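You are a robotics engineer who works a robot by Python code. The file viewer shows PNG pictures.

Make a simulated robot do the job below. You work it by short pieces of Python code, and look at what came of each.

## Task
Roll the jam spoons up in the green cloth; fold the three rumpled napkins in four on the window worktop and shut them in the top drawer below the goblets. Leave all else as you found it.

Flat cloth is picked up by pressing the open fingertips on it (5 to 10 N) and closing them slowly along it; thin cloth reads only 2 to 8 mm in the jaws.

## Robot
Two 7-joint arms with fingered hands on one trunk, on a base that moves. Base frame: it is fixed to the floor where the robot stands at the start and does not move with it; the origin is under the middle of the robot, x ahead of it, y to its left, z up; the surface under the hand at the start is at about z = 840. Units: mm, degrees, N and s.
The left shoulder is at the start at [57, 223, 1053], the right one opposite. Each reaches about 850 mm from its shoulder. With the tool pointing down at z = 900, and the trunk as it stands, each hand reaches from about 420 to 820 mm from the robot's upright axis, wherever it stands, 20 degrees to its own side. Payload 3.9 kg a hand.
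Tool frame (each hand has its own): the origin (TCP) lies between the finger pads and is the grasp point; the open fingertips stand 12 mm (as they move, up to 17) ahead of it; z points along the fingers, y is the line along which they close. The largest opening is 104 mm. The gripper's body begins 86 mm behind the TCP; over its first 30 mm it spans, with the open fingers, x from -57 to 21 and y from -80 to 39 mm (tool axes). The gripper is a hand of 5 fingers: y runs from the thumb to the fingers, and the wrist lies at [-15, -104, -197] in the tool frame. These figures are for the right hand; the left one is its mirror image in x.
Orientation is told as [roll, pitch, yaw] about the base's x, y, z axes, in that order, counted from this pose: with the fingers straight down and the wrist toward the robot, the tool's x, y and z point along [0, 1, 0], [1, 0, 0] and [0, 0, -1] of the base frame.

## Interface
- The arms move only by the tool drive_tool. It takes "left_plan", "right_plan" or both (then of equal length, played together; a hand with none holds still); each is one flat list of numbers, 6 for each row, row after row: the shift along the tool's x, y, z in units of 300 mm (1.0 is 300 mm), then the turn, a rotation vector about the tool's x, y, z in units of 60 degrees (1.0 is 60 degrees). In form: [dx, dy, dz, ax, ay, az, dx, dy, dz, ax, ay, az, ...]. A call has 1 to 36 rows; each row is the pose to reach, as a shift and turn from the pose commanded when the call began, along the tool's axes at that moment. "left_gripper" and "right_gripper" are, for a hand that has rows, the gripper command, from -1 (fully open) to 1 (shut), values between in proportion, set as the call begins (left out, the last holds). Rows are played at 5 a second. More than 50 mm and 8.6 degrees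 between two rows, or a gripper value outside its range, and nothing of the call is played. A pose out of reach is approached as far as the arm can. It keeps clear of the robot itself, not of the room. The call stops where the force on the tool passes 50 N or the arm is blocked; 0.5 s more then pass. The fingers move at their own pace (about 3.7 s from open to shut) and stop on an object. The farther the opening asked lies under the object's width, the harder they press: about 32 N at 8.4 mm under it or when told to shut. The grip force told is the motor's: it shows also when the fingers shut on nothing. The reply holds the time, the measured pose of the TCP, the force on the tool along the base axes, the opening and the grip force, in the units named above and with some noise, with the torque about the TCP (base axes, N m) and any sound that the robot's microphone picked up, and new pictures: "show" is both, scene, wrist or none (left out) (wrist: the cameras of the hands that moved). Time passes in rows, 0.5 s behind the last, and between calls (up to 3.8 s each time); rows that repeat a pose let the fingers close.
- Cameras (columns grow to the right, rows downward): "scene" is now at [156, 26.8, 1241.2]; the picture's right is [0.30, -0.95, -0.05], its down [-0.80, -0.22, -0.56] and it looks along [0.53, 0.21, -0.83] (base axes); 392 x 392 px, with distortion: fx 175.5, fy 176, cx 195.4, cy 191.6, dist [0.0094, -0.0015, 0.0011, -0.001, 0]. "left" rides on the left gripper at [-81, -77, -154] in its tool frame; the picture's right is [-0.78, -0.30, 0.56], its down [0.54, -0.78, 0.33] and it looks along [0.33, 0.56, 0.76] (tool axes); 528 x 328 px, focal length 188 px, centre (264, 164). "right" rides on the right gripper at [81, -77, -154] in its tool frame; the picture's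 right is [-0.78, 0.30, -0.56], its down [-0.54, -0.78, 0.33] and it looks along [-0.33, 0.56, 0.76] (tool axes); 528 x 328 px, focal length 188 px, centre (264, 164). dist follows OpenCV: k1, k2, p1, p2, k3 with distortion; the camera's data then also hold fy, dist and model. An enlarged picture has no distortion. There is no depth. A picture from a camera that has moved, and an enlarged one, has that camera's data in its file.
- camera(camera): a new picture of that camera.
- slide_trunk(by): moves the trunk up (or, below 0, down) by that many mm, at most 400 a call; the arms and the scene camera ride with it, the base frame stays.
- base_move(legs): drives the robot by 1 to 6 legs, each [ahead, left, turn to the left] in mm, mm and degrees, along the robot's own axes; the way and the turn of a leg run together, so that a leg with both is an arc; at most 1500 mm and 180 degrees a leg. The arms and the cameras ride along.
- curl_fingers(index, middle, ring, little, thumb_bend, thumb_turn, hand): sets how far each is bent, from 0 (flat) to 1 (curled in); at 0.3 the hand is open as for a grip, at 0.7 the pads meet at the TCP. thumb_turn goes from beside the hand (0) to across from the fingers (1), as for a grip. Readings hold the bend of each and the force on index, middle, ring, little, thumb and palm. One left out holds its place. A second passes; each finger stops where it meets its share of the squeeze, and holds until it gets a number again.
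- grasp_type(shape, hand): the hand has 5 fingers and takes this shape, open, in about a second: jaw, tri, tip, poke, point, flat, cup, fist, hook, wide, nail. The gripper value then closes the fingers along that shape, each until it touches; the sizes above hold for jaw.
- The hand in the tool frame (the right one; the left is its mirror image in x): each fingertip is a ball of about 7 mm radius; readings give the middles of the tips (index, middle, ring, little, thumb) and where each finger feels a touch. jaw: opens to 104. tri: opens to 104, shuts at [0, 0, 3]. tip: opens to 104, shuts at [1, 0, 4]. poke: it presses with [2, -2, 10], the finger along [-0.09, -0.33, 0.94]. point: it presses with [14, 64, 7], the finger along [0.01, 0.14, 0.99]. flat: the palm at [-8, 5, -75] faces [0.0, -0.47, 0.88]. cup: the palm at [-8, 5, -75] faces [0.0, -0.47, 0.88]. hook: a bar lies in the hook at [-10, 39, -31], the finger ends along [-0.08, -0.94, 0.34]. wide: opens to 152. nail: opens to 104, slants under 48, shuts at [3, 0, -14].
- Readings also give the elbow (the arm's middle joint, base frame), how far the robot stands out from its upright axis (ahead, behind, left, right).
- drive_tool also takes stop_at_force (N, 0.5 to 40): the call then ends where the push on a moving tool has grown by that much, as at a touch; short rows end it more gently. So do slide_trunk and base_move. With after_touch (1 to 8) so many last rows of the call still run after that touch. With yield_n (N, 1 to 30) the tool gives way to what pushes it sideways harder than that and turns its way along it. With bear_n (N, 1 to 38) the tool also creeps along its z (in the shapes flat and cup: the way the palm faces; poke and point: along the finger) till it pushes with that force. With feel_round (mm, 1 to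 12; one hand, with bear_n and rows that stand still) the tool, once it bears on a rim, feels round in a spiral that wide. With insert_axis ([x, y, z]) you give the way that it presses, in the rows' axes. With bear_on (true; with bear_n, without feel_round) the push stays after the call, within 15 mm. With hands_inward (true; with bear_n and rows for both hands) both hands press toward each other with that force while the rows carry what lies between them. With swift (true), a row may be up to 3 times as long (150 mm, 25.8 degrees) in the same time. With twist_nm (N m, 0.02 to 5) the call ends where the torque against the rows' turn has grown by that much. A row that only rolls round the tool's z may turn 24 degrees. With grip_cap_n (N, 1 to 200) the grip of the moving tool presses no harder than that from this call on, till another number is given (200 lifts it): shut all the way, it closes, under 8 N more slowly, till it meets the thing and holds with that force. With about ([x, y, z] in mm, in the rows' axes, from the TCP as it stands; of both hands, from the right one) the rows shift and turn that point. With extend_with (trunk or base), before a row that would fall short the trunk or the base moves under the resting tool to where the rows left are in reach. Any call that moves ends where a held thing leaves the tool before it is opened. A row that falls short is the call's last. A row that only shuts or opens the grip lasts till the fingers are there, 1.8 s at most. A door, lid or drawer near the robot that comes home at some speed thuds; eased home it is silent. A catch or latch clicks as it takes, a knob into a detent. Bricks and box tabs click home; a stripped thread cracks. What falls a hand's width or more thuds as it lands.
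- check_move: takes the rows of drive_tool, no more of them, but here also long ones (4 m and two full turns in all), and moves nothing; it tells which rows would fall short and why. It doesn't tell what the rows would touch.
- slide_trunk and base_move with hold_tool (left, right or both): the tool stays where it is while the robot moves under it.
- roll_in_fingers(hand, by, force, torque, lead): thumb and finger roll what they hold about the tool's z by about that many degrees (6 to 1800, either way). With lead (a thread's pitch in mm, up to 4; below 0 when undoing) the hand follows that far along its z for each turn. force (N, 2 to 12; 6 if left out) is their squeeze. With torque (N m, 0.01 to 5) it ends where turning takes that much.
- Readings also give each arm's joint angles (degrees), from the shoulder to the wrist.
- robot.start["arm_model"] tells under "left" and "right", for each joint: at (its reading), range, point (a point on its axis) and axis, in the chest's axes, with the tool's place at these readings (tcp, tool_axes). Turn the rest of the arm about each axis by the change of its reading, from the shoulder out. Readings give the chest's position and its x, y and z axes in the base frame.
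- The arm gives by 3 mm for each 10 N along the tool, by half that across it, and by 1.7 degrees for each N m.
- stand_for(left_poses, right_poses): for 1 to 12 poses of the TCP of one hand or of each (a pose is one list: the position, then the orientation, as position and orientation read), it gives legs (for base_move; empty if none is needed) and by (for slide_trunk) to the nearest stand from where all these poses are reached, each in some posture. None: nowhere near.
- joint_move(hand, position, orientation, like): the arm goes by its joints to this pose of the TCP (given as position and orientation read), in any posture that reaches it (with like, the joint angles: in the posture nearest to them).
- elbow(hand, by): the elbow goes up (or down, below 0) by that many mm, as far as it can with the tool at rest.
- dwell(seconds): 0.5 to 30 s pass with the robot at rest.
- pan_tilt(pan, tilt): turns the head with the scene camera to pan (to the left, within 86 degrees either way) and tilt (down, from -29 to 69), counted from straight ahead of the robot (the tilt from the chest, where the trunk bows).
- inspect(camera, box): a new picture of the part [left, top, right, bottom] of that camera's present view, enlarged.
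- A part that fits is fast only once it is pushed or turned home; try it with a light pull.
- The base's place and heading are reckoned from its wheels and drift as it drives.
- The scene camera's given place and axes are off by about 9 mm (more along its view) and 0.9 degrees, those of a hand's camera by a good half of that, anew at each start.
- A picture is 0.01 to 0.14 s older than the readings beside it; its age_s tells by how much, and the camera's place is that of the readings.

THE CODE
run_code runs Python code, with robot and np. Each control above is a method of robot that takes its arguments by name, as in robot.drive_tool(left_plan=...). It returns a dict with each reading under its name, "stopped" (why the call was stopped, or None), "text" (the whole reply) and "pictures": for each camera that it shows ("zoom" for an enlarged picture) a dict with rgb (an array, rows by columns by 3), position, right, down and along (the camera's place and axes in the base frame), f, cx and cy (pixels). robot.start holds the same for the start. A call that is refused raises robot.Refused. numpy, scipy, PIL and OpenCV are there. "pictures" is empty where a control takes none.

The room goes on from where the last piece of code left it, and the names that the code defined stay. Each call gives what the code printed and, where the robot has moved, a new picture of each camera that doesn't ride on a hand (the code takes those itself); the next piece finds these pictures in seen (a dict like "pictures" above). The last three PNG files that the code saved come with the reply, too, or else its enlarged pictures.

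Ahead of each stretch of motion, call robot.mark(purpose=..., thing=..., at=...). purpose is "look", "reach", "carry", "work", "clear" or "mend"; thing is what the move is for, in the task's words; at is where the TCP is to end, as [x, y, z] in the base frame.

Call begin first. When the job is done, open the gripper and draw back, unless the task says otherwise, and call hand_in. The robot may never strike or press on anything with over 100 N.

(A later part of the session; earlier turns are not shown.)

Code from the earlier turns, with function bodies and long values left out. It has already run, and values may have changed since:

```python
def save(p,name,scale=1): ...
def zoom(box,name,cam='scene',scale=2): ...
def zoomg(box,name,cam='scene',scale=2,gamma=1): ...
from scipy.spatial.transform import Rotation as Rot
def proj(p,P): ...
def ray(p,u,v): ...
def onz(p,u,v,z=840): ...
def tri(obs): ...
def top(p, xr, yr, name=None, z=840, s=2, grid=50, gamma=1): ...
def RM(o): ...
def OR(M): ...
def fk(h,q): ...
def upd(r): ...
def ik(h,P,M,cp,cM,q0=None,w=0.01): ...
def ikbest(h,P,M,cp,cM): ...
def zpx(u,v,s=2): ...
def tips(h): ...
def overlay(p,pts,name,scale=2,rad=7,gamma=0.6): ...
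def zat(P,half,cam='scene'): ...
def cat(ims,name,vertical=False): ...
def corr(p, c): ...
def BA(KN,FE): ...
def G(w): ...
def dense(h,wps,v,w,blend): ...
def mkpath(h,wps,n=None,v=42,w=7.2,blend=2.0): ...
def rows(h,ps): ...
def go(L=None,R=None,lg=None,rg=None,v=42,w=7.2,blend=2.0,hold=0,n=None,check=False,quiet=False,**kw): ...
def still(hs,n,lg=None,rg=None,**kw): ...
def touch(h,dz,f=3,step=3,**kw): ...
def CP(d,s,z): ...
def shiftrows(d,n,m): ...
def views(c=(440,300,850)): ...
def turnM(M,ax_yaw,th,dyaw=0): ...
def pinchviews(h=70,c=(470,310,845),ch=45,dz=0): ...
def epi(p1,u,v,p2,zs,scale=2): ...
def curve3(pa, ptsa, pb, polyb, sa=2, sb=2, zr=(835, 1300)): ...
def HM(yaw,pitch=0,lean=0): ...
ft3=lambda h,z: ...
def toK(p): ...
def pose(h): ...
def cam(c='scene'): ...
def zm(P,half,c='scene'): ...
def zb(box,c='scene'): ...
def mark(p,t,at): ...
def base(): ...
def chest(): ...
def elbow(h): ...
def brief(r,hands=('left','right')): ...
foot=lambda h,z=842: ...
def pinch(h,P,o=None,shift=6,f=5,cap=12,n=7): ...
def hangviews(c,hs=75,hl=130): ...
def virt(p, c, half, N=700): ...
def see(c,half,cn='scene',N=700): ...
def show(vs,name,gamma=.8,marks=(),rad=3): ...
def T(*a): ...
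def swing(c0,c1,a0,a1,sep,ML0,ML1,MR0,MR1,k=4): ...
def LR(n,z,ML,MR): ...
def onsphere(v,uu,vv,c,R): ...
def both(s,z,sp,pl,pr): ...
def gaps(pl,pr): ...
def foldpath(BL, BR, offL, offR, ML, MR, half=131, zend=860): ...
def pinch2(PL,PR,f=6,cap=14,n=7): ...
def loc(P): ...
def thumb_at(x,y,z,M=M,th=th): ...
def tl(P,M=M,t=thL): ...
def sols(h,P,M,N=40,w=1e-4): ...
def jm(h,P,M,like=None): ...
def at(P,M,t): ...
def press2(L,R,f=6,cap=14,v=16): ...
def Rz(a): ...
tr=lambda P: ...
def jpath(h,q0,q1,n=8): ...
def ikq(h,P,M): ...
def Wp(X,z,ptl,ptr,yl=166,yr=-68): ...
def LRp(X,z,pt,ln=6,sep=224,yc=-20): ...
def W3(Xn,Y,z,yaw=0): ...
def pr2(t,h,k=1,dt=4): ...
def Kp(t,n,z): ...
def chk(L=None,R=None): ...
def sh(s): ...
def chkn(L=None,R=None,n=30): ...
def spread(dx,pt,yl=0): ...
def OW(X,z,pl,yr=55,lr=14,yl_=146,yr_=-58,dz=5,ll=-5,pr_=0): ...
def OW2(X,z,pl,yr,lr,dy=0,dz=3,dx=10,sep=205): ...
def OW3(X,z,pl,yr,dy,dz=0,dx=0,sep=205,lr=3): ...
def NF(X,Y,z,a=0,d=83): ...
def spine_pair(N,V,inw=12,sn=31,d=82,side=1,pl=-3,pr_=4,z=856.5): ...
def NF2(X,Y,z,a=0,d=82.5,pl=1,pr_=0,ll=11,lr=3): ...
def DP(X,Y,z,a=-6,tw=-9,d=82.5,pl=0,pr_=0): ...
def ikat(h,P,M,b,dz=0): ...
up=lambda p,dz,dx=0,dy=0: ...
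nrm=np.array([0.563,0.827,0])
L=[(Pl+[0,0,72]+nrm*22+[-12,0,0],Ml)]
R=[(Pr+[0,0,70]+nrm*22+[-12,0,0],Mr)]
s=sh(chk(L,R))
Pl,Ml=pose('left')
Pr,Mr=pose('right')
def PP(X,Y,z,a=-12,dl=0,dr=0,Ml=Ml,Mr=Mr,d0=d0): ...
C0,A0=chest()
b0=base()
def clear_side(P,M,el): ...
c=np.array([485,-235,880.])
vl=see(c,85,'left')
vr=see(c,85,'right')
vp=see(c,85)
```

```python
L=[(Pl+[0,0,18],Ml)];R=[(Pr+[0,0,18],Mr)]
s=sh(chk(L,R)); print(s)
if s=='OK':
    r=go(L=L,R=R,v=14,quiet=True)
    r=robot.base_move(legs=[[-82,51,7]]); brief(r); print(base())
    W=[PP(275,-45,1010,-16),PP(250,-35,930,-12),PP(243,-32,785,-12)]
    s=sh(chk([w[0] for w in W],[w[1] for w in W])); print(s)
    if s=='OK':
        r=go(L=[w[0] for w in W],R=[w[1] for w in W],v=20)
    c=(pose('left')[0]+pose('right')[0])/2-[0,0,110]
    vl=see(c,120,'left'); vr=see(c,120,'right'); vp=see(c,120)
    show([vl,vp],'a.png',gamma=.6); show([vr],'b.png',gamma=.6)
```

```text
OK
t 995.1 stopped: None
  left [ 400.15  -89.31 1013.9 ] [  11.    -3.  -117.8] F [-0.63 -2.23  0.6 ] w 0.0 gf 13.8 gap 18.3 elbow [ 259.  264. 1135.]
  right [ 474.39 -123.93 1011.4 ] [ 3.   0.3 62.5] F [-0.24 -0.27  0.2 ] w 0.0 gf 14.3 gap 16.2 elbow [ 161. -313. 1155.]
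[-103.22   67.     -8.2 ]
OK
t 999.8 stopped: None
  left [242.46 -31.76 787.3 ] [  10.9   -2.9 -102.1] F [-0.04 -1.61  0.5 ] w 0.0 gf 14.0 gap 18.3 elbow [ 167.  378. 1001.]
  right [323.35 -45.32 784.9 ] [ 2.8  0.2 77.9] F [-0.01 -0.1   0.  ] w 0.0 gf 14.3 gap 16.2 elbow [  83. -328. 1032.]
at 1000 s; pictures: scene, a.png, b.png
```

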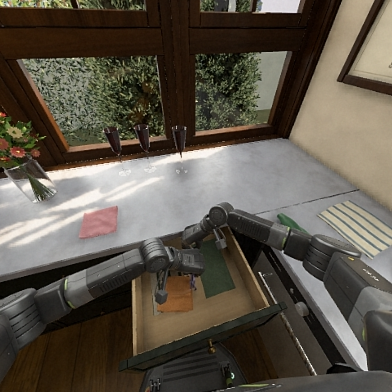

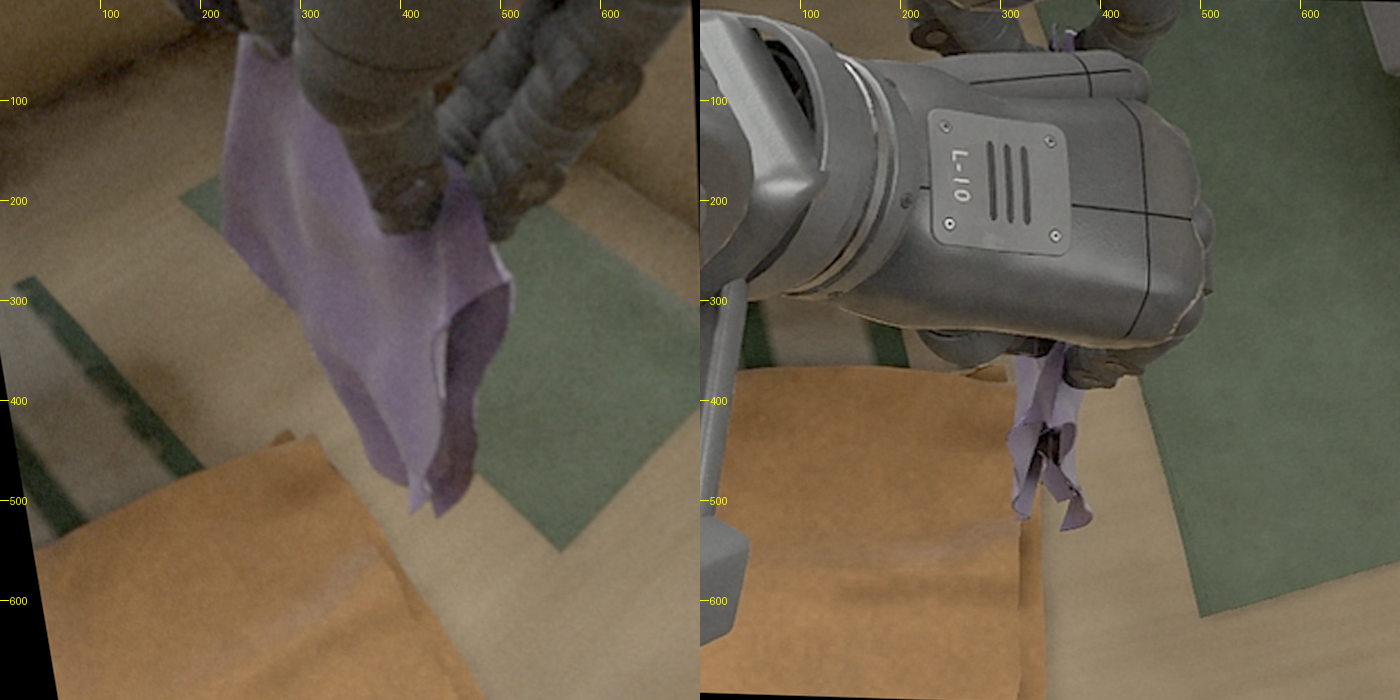

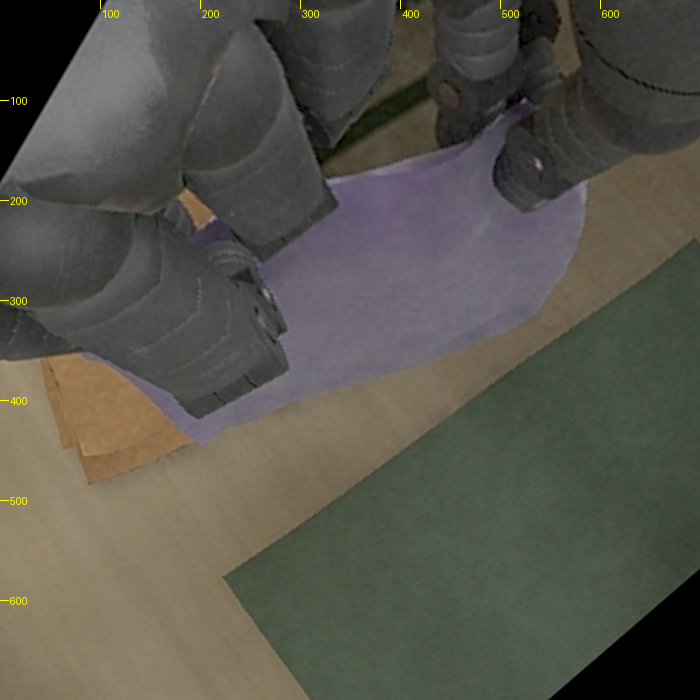

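```python
W=[PP(243,-33,756,-12),PP(240,-45,722,-12)]
s=sh(chk([w[0] for w in W],[w[1] for w in W])); print(s)
if s=='OK':
    r=go(L=[w[0] for w in W],R=[w[1] for w in W],v=12)
c=np.array([250,-45,625.])
vl=see(c,85,'left'); vr=see(c+[25,0,0],100,'right'); vp=see(c,85)
show([vl,vp],'a.png',gamma=.55); show([vr],'b.png',gamma=.55)
```

```text
OK
t 1002.1 stopped: None
  left [240.22 -44.87 724.  ] [  10.9   -2.9 -102.1] F [-0.43 -1.55  0.5 ] w 0.0 gf 13.7 gap 18.3 elbow [153. 354. 981.]
  right [321.18 -57.94 722.  ] [ 2.8  0.2 78.4] F [ 0.08 -0.11  0.2 ] w 0.0 gf 14.3 gap 16.2 elbow [  73. -310. 1009.]
at 1002 s; pictures: scene, a.png, b.png
```

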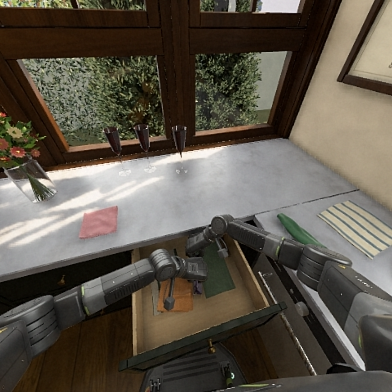

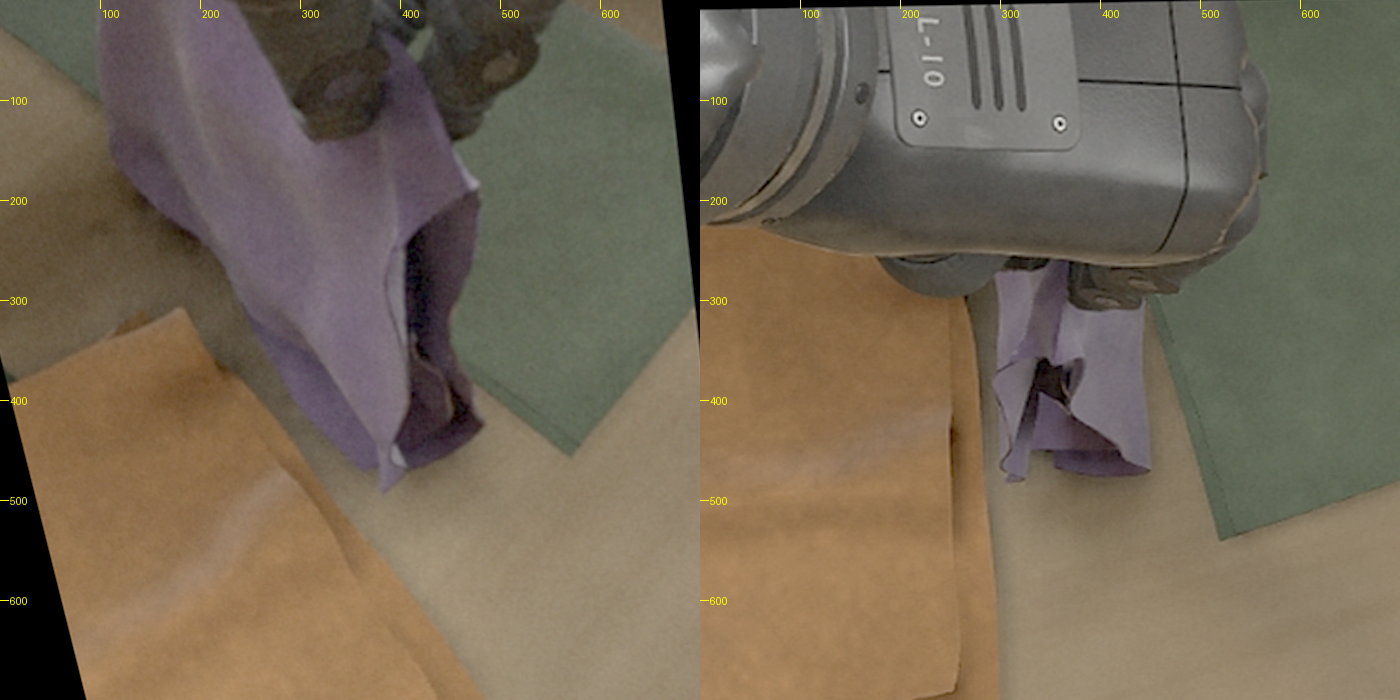

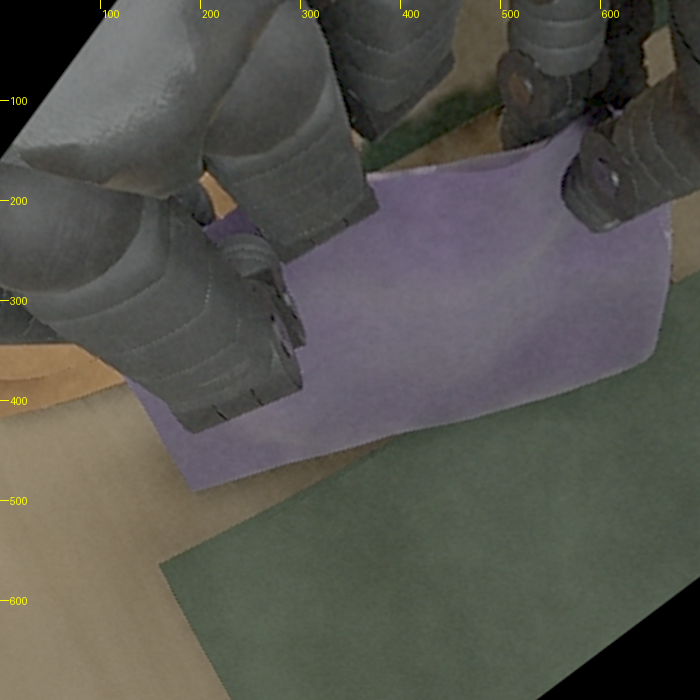

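```python
W=[PP(238,-55,712,-12),PP(231,-88,682,-12),PP(226,-112,658,-12)]
s=sh(chk([w[0] for w in W],[w[1] for w in W])); print(s)
if s=='OK':
    r=go(L=[w[0] for w in W],R=[w[1] for w in W],v=14)
print(clear_side(*pose('right'),elbow('right')))
c=np.array([255,-85,615.])
vl=see(c,100,'left'); vr=see(c+[25,0,0],100,'right'); vp=see(c,100)
show([vl,vp],'a.png',gamma=.55); show([see((250,-330,860),220)],'b.png',gamma=.7)
```

```text
OK
t 1004.8 stopped: None
  left [ 225.43 -112.84  660.3 ] [  11.2   -3.2 -102.2] F [-0.46 -1.75  0.6 ] w 0.0 gf 14.2 gap 18.3 elbow [137. 275. 959.]
  right [ 306.31 -126.5   658.5 ] [ 2.9  0.6 77.9] F [-0.11 -0.08  0.4 ] w 0.0 gf 13.7 gap 16.2 elbow [  52. -314.  994.]
(np.float64(107.27002276582968), array([ 309.33, -231.41,  855.57]))
at 1005 s; pictures: scene, a.png, b.png
```

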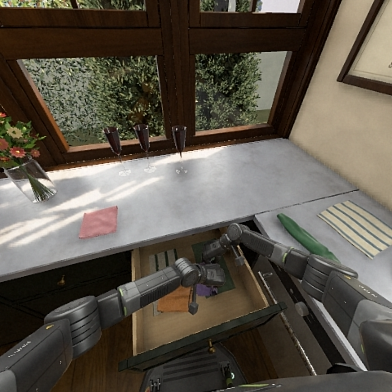

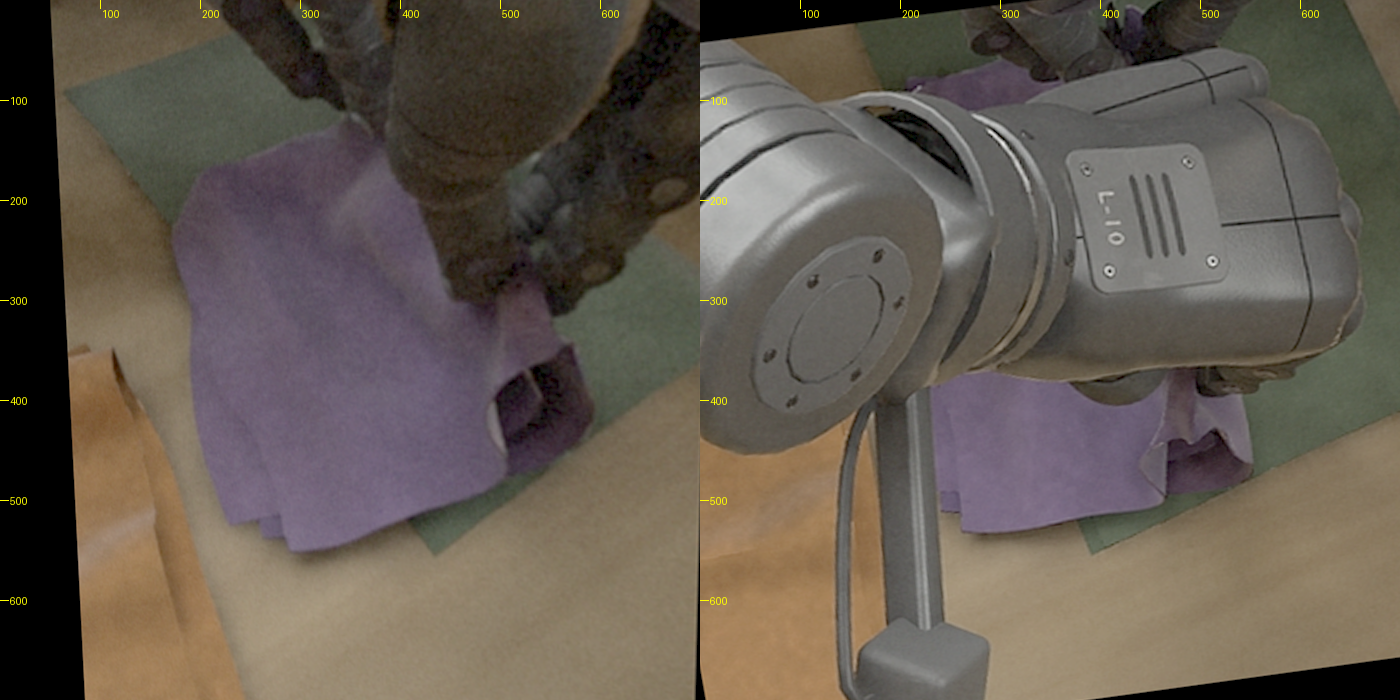

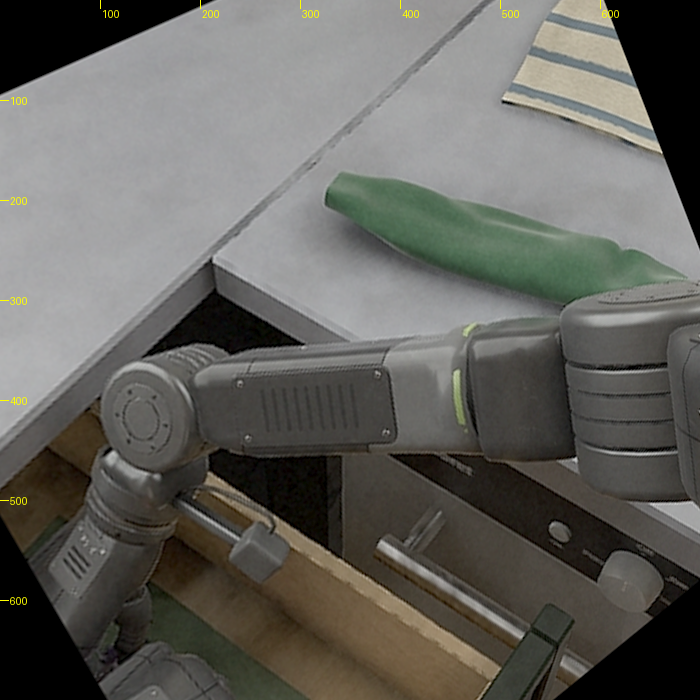

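```python
W=[PP(222,-134,635,-12),PP(220,-144,622,-12)]
rel=[PP(219,-151,621,-12)]
u1=[PP(219,-155,650,-12),PP(222,-145,715,-12)]
s=sh(chk([w[0] for w in W+rel+u1],[w[1] for w in W+rel+u1])); print(s)
if s=='OK':
    r=go(L=[w[0] for w in W],R=[w[1] for w in W],v=13)
    print(clear_side(*pose('right'),elbow('right')))
    mark('clear','purple napkin in the top drawer',u1[-1][0][0])
    r=go(L=[w[0] for w in rel],R=[w[1] for w in rel],lg=G(20),rg=G(20),n=5)
    if min(np.linalg.norm(tips(h)[0]-tips(h)[4]) for h in('left','right'))>28:
        r=go(L=[w[0] for w in u1],R=[w[1] for w in u1],v=20)
c=np.array([255,-110,605.])
vl=see(c,120,'left'); vr=see(c,120,'right'); vp=see(c,120)
show([vl,vp],'a.png',gamma=.55); show([vr],'b.png',gamma=.55)
```

```text
OK
t 1006.4 stopped: None
  left [ 220.48 -144.36  624.5 ] [  11.2   -3.2 -102.2] F [-0.64 -1.62  1.  ] w 0.0 gf 13.9 gap 18.3 elbow [123. 225. 955.]
  right [ 300.51 -156.88  622.1 ] [ 3.   0.1 77.9] F [ 0.27 -0.24  0.5 ] w 0.0 gf 14.1 gap 16.2 elbow [  52. -302.  985.]
(np.float64(76.46883891331457), array([ 303.51, -263.54,  818.23]))
t 1007.7 stopped: None
  left [ 218.81 -150.88  622.6 ] [  10.9   -2.9 -102.1] F [-0.7  -1.31  0.4 ] w 20.0 gf 0.1 gap 34.9 elbow [122. 216. 957.]
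  right [ 299.89 -164.47  620.3 ] [ 3.1  0.4 78.4] F [ 0.37 -0.26  0.4 ] w 20.8 gf 0.0 gap 36.4 elbow [  53. -302.  986.]
t 1009.4 stopped: None
  left [ 222.5  -145.06  717.  ] [  10.9   -2.9 -102.1] F [-0.74 -1.61  0.5 ] w 19.7 gf 0.1 gap 35.6 elbow [162. 261. 980.]
  right [ 302.82 -158.34  715.6 ] [ 2.6  0.4 78. ] F [ 0.15 -0.33  0.1 ] w 20.8 gf 0.1 gap 36.4 elbow [  37. -359. 1019.]
at 1009 s; pictures: scene, a.png, b.png
```

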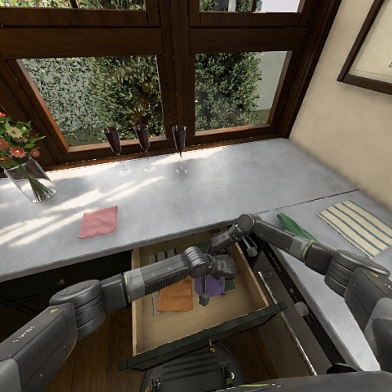

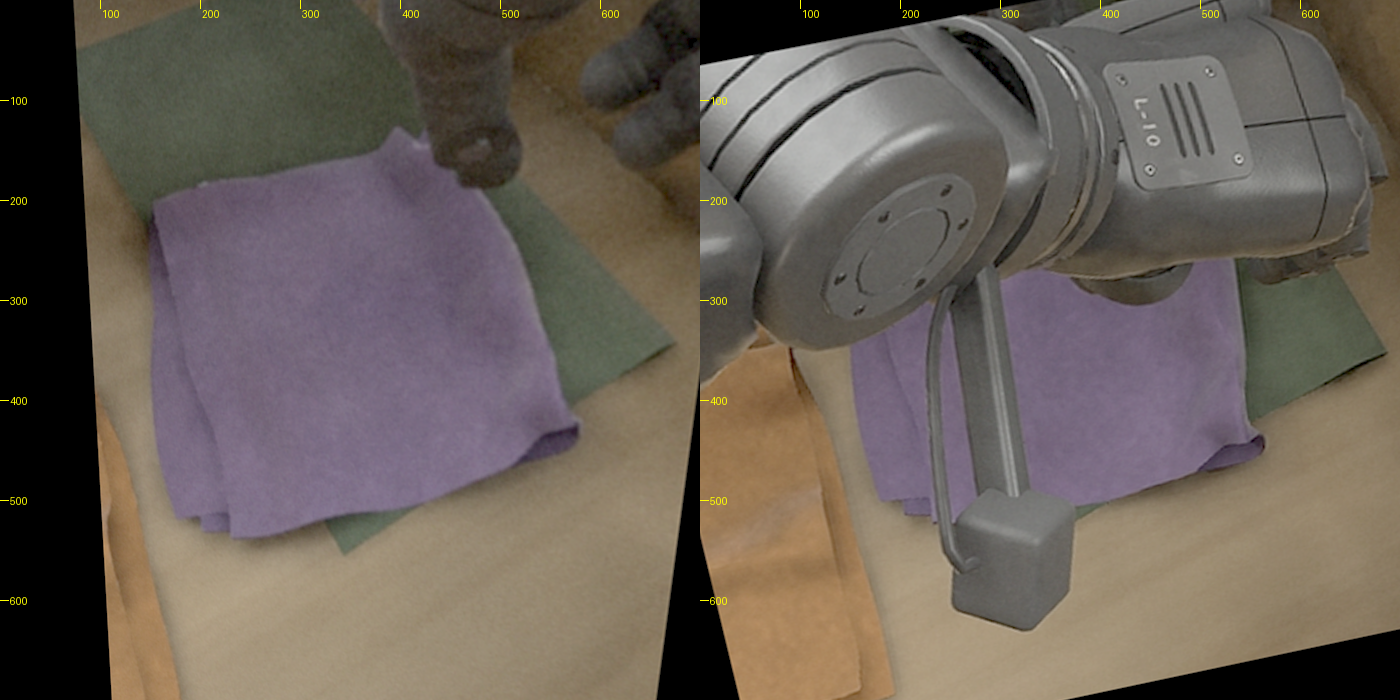

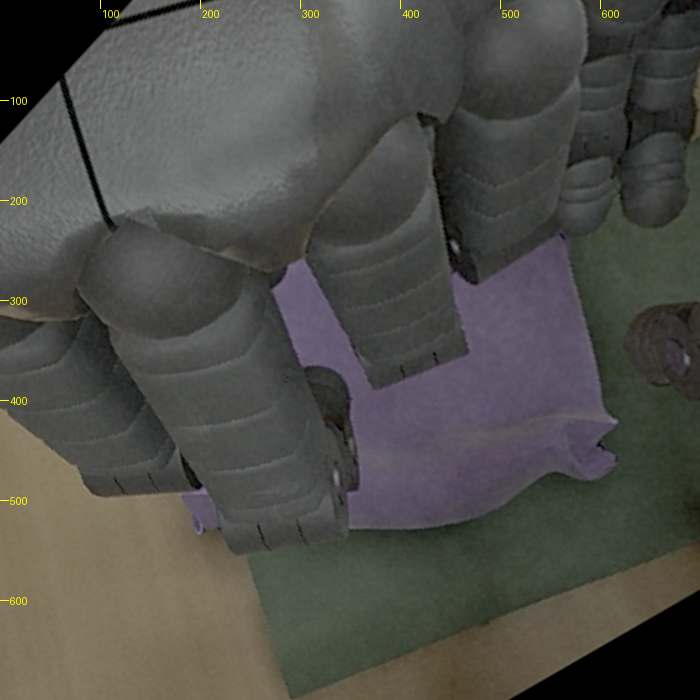

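```python
vq=see((530,290,845),120)
top(vq,(420,650),(180,410),'b.png',z=845,s=3); show([vq],'a.png')
C0,A0=chest(); b0=base()
Lp,Rp,a,ln=spine_pair((462,358),(602,355),inw=12,sn=30,d=82,side=1,pl=1,pr_=0)
for b in [(-30,250,12),(-20,240,12),(-30,230,15),(-10,250,8)]:
    print('==',b); print('  L',ikat('left',*Lp,b)); print('  R',ikat('right',*Rp,b)); print('  R',ikat('right',Rp[0]+[0,-30,150],Rp[1],b))
```

```text
== (-30, 250, 12)
  L [ 62.  14. -69.  63.  88. -63. -71.] err 0.0 margin 37 elbow [ 205.  591. 1075.]
  R [ 68.   3. -58.  25.  89. -67. -67.] err 0.0 margin 23 elbow [ 332.  101. 1108.]
  R [ 79.  16. -66.  49.  97. -75. -49.] err 0.0 margin 39 elbow [ 356.   28. 1168.]
== (-20, 240, 12)
  L [ 61.  17. -68.  66.  87. -63. -70.] err 0.0 margin 40 elbow [ 207.  595. 1072.]
  R [ 67.   4. -60.  31.  89. -65. -63.] err 0.0 margin 27 elbow [ 341.   83. 1102.]
  R [ 79.  17. -66.  52.  97. -74. -46.] err 0.0 margin 40 elbow [ 365.   17. 1166.]
== (-30, 230, 15)
  L [ 63.  11. -69.  58.  90. -65. -75.] err 0.0 margin 34 elbow [ 195.  571. 1079.]
  R [ 67.   6. -58.  30.  88. -65. -63.] err 0.0 margin 28 elbow [ 341.   83. 1102.]
  R [ 79.  19. -66.  51.  97. -74. -46.] err 0.0 margin 41 elbow [ 367.   14. 1168.]
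== (-10, 250, 8)
  L [ 58.  23. -67.  75.  85. -62. -64.] err 0.0 margin 46 elbow [ 222.  619. 1065.]
  R [ 68.   0. -62.  28.  90. -66. -65.] err 0.0 margin 23 elbow [ 338.   91. 1106.]
  R [ 79.  13. -67.  50.  98. -75. -48.] err 0.0 margin 36 elbow [ 360.   22. 1168.]
at 1009 s; pictures: b.png, a.png
```

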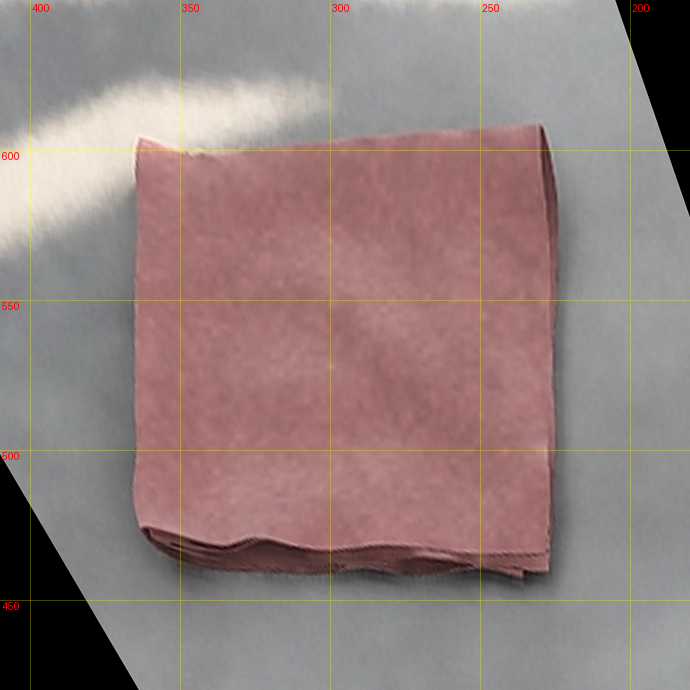

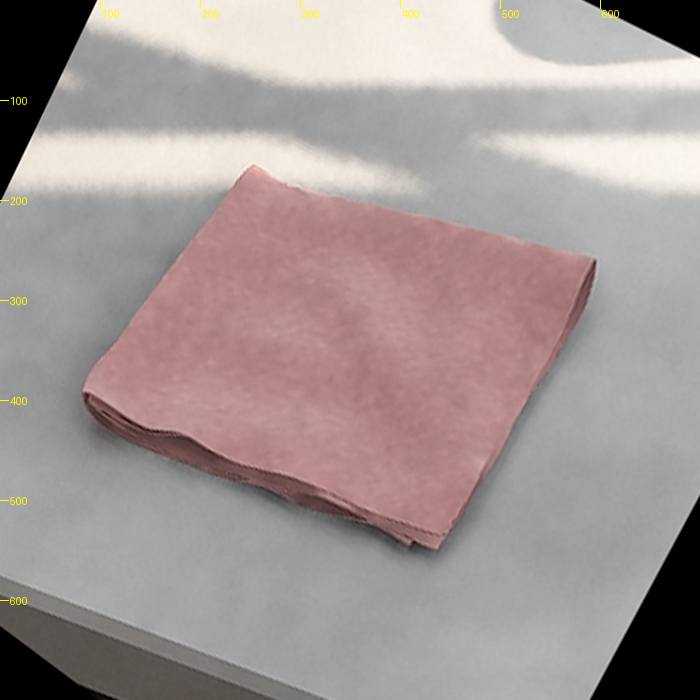

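```python
L=[(np.array([228,-110,800.]),HM(-104,-1,11)),(np.array([245,-70,895.]),HM(-107,0,11)),(np.array([350,-15,945.]),HM(-110,1,11))]
R=[(np.array([310,-126,800.]),HM(76,0,3)),(np.array([327,-92,895.]),HM(73,0,3)),(np.array([428,-44,945.]),HM(70,0,3))]
s=sh(chk(L,R)); print(s)
if s=='OK':
    mark('reach','red napkin',Lp[0])
    r=go(L=L,R=R,lg=G(29),rg=G(29),v=34)
    r=robot.base_move(legs=[[89,171,20]]); brief(r); print(base(),chest()[0])
    c=(530,320,845)
    vp=see(c,120); vl=see(c,120,'left'); vr=see(c,120,'right')
    show([vp,vl],'a.png'); show([vr],'b.png')
```

```text
OK
t 1012.2 stopped: None
  left [349.39 -14.09 945.3 ] [  10.9    0.7 -109.6] F [-0.93 -1.48  0.6 ] w 27.3 gf 0.0 gap 45.8 elbow [ 239.  364. 1100.]
  right [428.59 -43.88 945.4 ] [ 3.2 -0.1 70.3] F [ 0.17 -0.23  0.4 ] w 29.2 gf 0.0 gap 45.5 elbow [ 153. -300. 1110.]
t 1014.5 stopped: None
  left [431.6  316.75 945.  ] [ 10.9   1.  -90.1] F [-0.39 -1.96  0.8 ] w 27.3 gf 0.1 gap 45.8 elbow [ 200.  635. 1101.]
  right [516.36 315.05 945.2 ] [ 3.1 -0.1 90.2] F [ 0.38 -0.16  0.2 ] w 29.2 gf 0.0 gap 45.5 elbow [ 344.  -18. 1109.]
[-19.77 237.84  11.8 ] [ -42.02  236.37 1224.2 ]
at 1014 s; pictures: scene, a.png, b.png
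```

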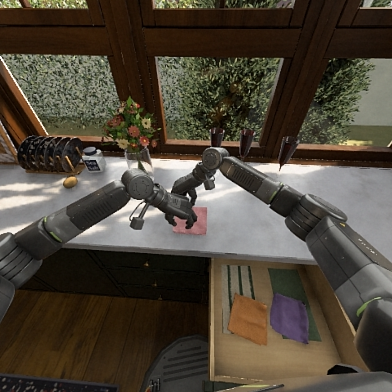

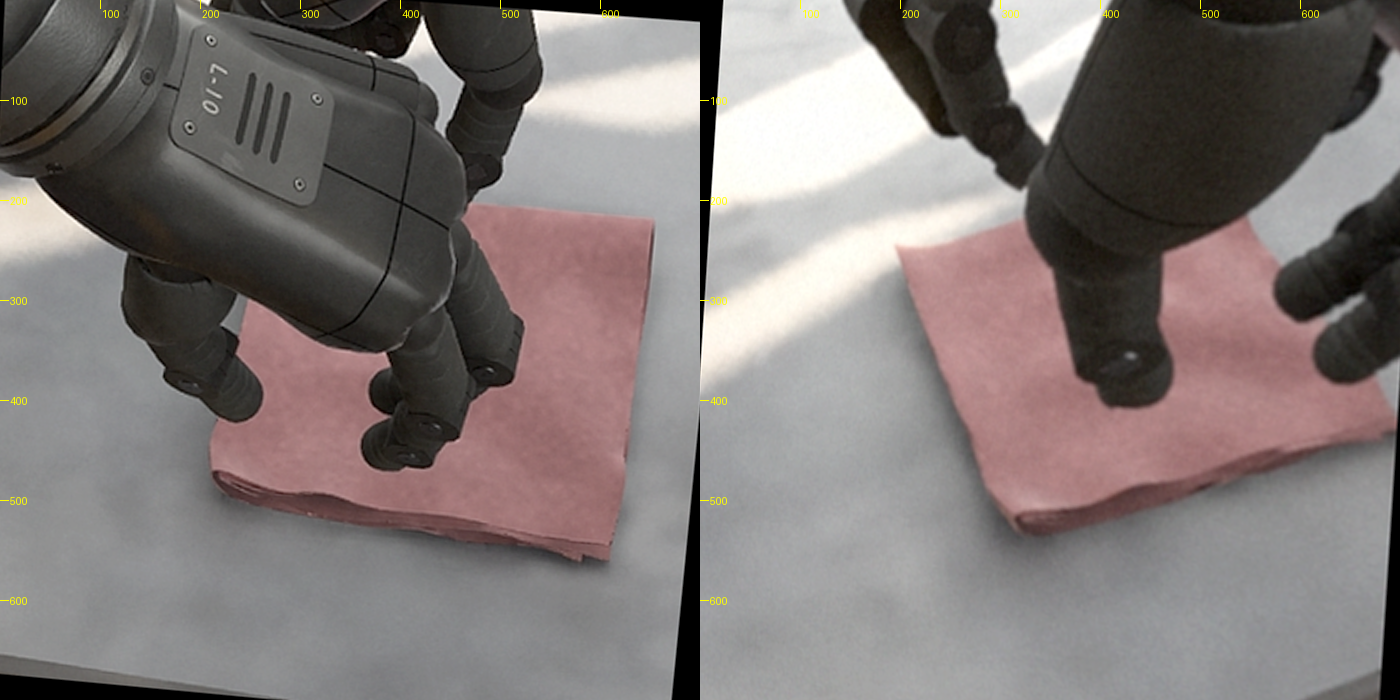

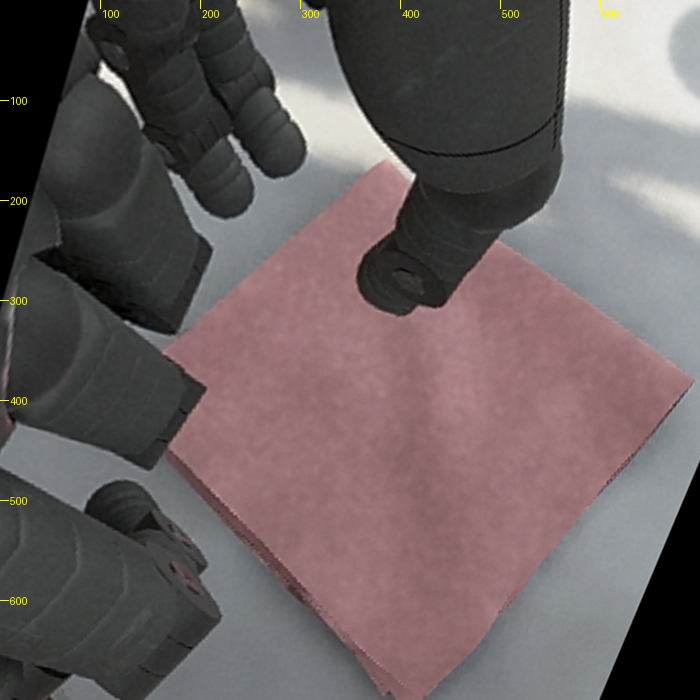

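```python
Nn=T((vp,213,474),(vl,316,520)); Vv=T((vl,196,244),(vr,386,159)); print(Nn,Vv)
for uv in [(196,244),(222,310),(250,390),(285,485),(316,520)]: print(uv,onz(vl,*uv,846),onz(vl,*uv,850))
for uv in [(386,159),(280,250),(170,350)]: print(uv,onz(vr,*uv,846),onz(vr,*uv,850))
```

```text
(array([465.67, 354.26, 851.8 ]), array([0.9, 0.9])) (array([590.72, 358.21, 856.21]), array([1.1, 1.1]))
(196, 244) [601.52 355.95 846.  ] [596.73 356.66 850.  ]
(222, 310) [563.02 356.09 846.  ] [558.89 356.8  850.  ]
(250, 390) [523.3  357.31 846.  ] [519.84 358.   850.  ]
(285, 485) [483.22 358.05 846.  ] [480.44 358.72 850.  ]
(316, 520) [468.25 353.34 846.  ] [465.73 354.1  850.  ]
(386, 159) [597.94 364.08 846.  ] [595.51 362.13 850.  ]
(280, 250) [541.59 365.09 846.  ] [540.05 363.12 850.  ]
(170, 350) [487.8  364.45 846.  ] [487.11 362.49 850.  ]
at 1014 s; pictures: none, as the robot has not moved
```

```python
Lp,Rp,a,ln=spine_pair((464,359.5),(595,359),inw=11.5,sn=26,d=82,side=1,pl=1,pr_=0)
L=[up(Lp,45,-8,-4),up(Lp,22),Lp];R=[up(Rp,45,-8,-4),up(Rp,22),up(Rp,-.5)]
s=sh(chk(L,R)); print(s)
if s=='OK':
    mark('reach','red napkin',Lp[0])
    r=go(L=L,R=R,v=22)
    r=robot.drive_tool(left_plan=[0.0]*24,right_plan=[0.0]*24,bear_n=5); brief(r)
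    print(tips('left')[[0,1,4]],tips('right')[[0,1,4]])
    c=(530,345,845)
    vl=see(c,90,'left'); vr=see(c,90,'right'); vp=see(c,90)
    show([vl,vr],'a.png'); show([vp],'b.png')
```

```text
OK
t 1017.0 stopped: None
  left [489.91 347.46 857.4 ] [ 10.9   0.9 -90.1] F [-0.35 -1.67  1.  ] w 27.3 gf 0.1 gap 45.8 elbow [ 204.  602. 1071.]
  right [572.45 347.1  855.7 ] [ 2.8 -0.1 89.7] F [ 0.48 -0.17  0.  ] w 29.2 gf 0.1 gap 45.5 elbow [ 339.   85. 1103.]
t 1018.0 stopped: None
  left [490.73 346.13 856.5 ] [ 11.    0.8 -90.1] F [ 0.35 -1.77  3.2 ] w 28.4 gf 0.1 gap 44.3 elbow [ 205.  600. 1070.]
  right [572.48 347.3  853.1 ] [ 2.8 -0.1 89.7] F [ 0.38 -0.86  6.  ] w 29.7 gf 0.1 gap 45.5 elbow [ 339.   89. 1104.]
[[482.97 325.02 850.32]
 [500.64 325.34 854.27]
 [491.26 368.37 853.75]] [[563.58 369.55 849.07]
 [581.27 368.86 848.41]
 [572.53 325.   850.45]]
at 1018 s; pictures: scene, a.png, b.png
```

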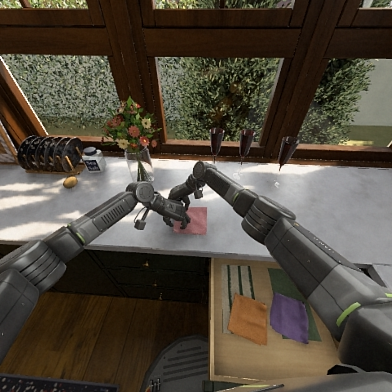

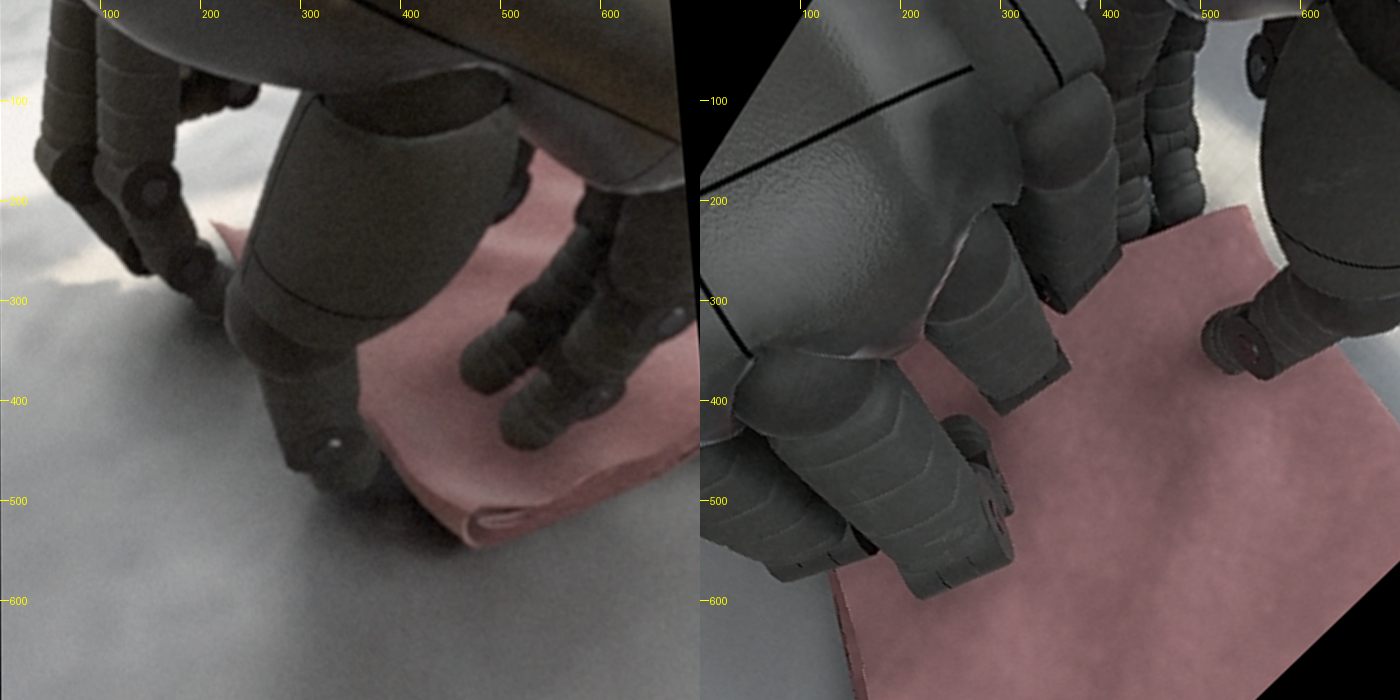

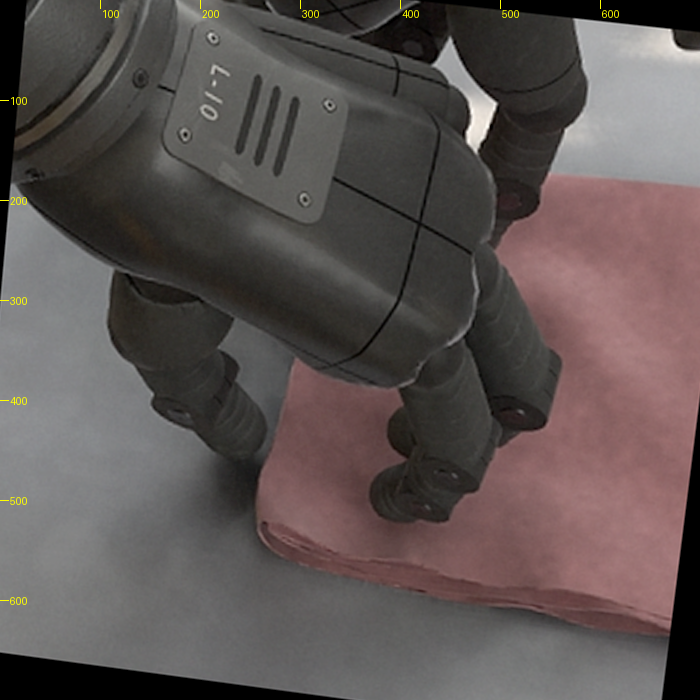

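```python
Pl,Ml=pose('left'); Pr,Mr=pose('right')
r=go(L=[(Pl+[0,1,-1],HM(-90,-1.3,11))],R=[(Pr,Mr)],n=2,bear_n=5)
r=robot.drive_tool(left_plan=[0.0]*42,right_plan=[0.0]*42,left_gripper=1,right_gripper=1,bear_n=5,grip_cap_n=14); brief(r)
print(tips('left')[[0,1,4]],tips('right')[[0,1,4]])
c=(530,345,845)
vl=see(c,90,'left'); vr=see(c,90,'right'); vp=see(c,90)
show([vl,vr],'a.png'); show([vp],'b.png')
```

```text
t 1018.9 stopped: None
  left [490.42 347.49 855.7 ] [ 11.   -1.5 -90.1] F [-0.48 -1.85  5.3 ] w 28.1 gf 0.1 gap 44.3 elbow [ 201.  602. 1066.]
  right [571.88 347.38 853.  ] [ 2.8  0.  89.7] F [ 0.69 -0.1   4.3 ] w 31.1 gf 0.1 gap 45.6 elbow [ 339.   88. 1103.]
t 1022.6 stopped: None
  left [491.05 347.6  855.7 ] [ 11.1  -1.4 -90.1] F [-0.02 -1.51  6.  ] w 0.0 gf 14.5 gap 14.7 elbow [ 201.  601. 1066.]
  right [571.41 348.26 853.9 ] [ 2.9 -0.2 89.7] F [-0.54  0.48  3.8 ] w 0.0 gf 14.0 gap 17.3 elbow [ 339.   88. 1103.]
[[484.43 341.89 851.08]
 [500.44 342.2  852.58]
 [492.26 354.29 851.49]] [[563.03 350.32 850.43]
 [580.46 350.63 848.54]
 [572.24 335.67 849.81]]
at 1023 s; pictures: scene, a.png, b.png
```

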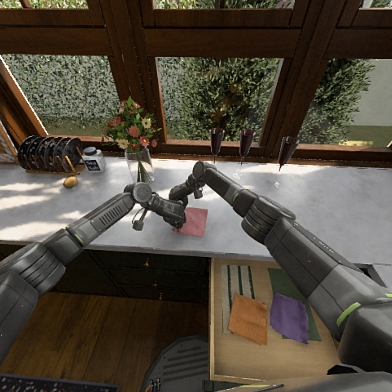

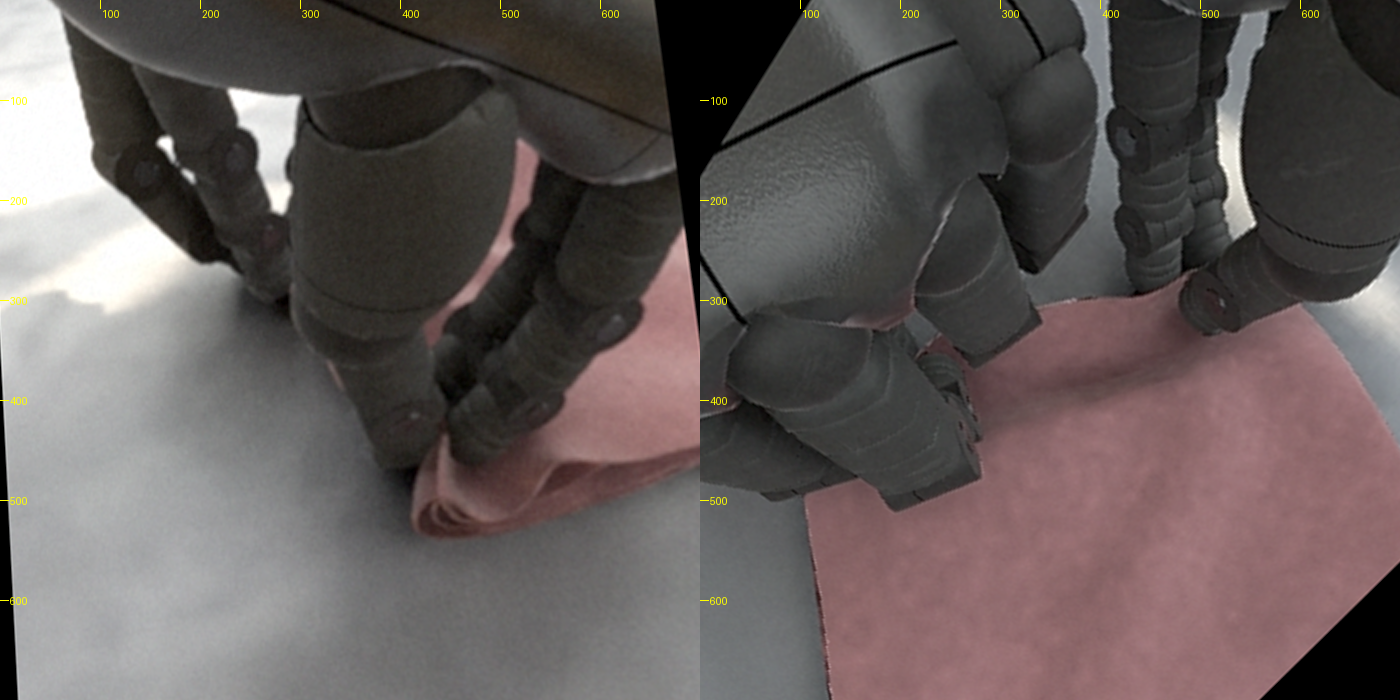

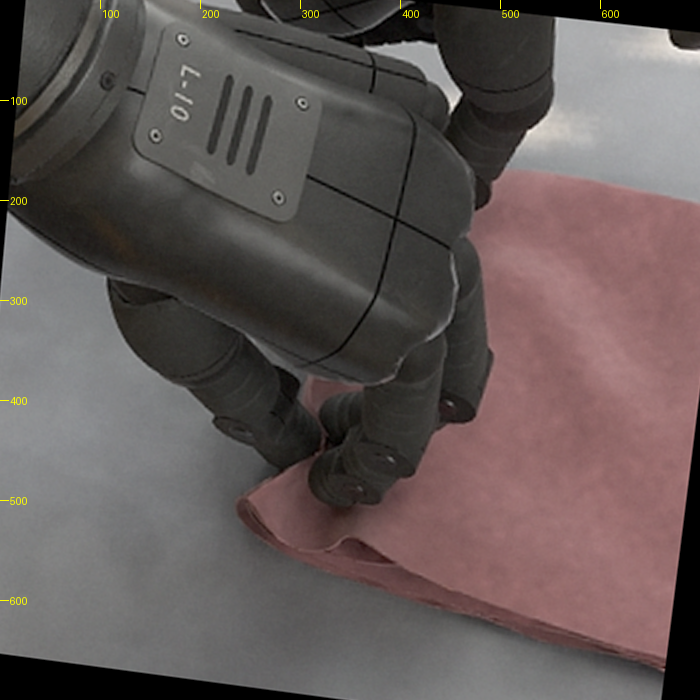

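```python
Pl,Ml=pose('left'); Pr,Mr=pose('right'); nrm=np.array([0,-1.,0])
mark('carry','red napkin into the top drawer',(240,92,630))
L=[(Pl+[0,0,25]+nrm*2,Ml),(Pl+[0,0,72]+nrm*14,Ml)];R=[(Pr+[0,0,25]+nrm*2,Mr),(Pr+[0,0,72]+nrm*14,Mr)]
s=sh(chk(L,R)); print(s)
if s=='OK':
    r=go(L=L,R=R,v=12)
    c=(510,310,875)
    vl=see(c,100,'left'); vr=see(c,110,'right'); vp=see(c,100)
    show([vl,vp],'a.png',gamma=.6); show([vr],'b.png',gamma=.6)
```

```text
OK
t 1024.8 stopped: None
  left [491.53 333.78 925.2 ] [ 11.   -1.2 -90.1] F [ 0.03 -1.82  0.4 ] w 0.0 gf 14.2 gap 14.1 elbow [ 213.  606. 1093.]
  right [572.57 333.54 923.4 ] [ 2.9 -0.1 89.7] F [-0.01 -0.1   0.  ] w 0.0 gf 13.9 gap 18.1 elbow [ 350.   48. 1119.]
at 1025 s; pictures: scene, a.png, b.png
```

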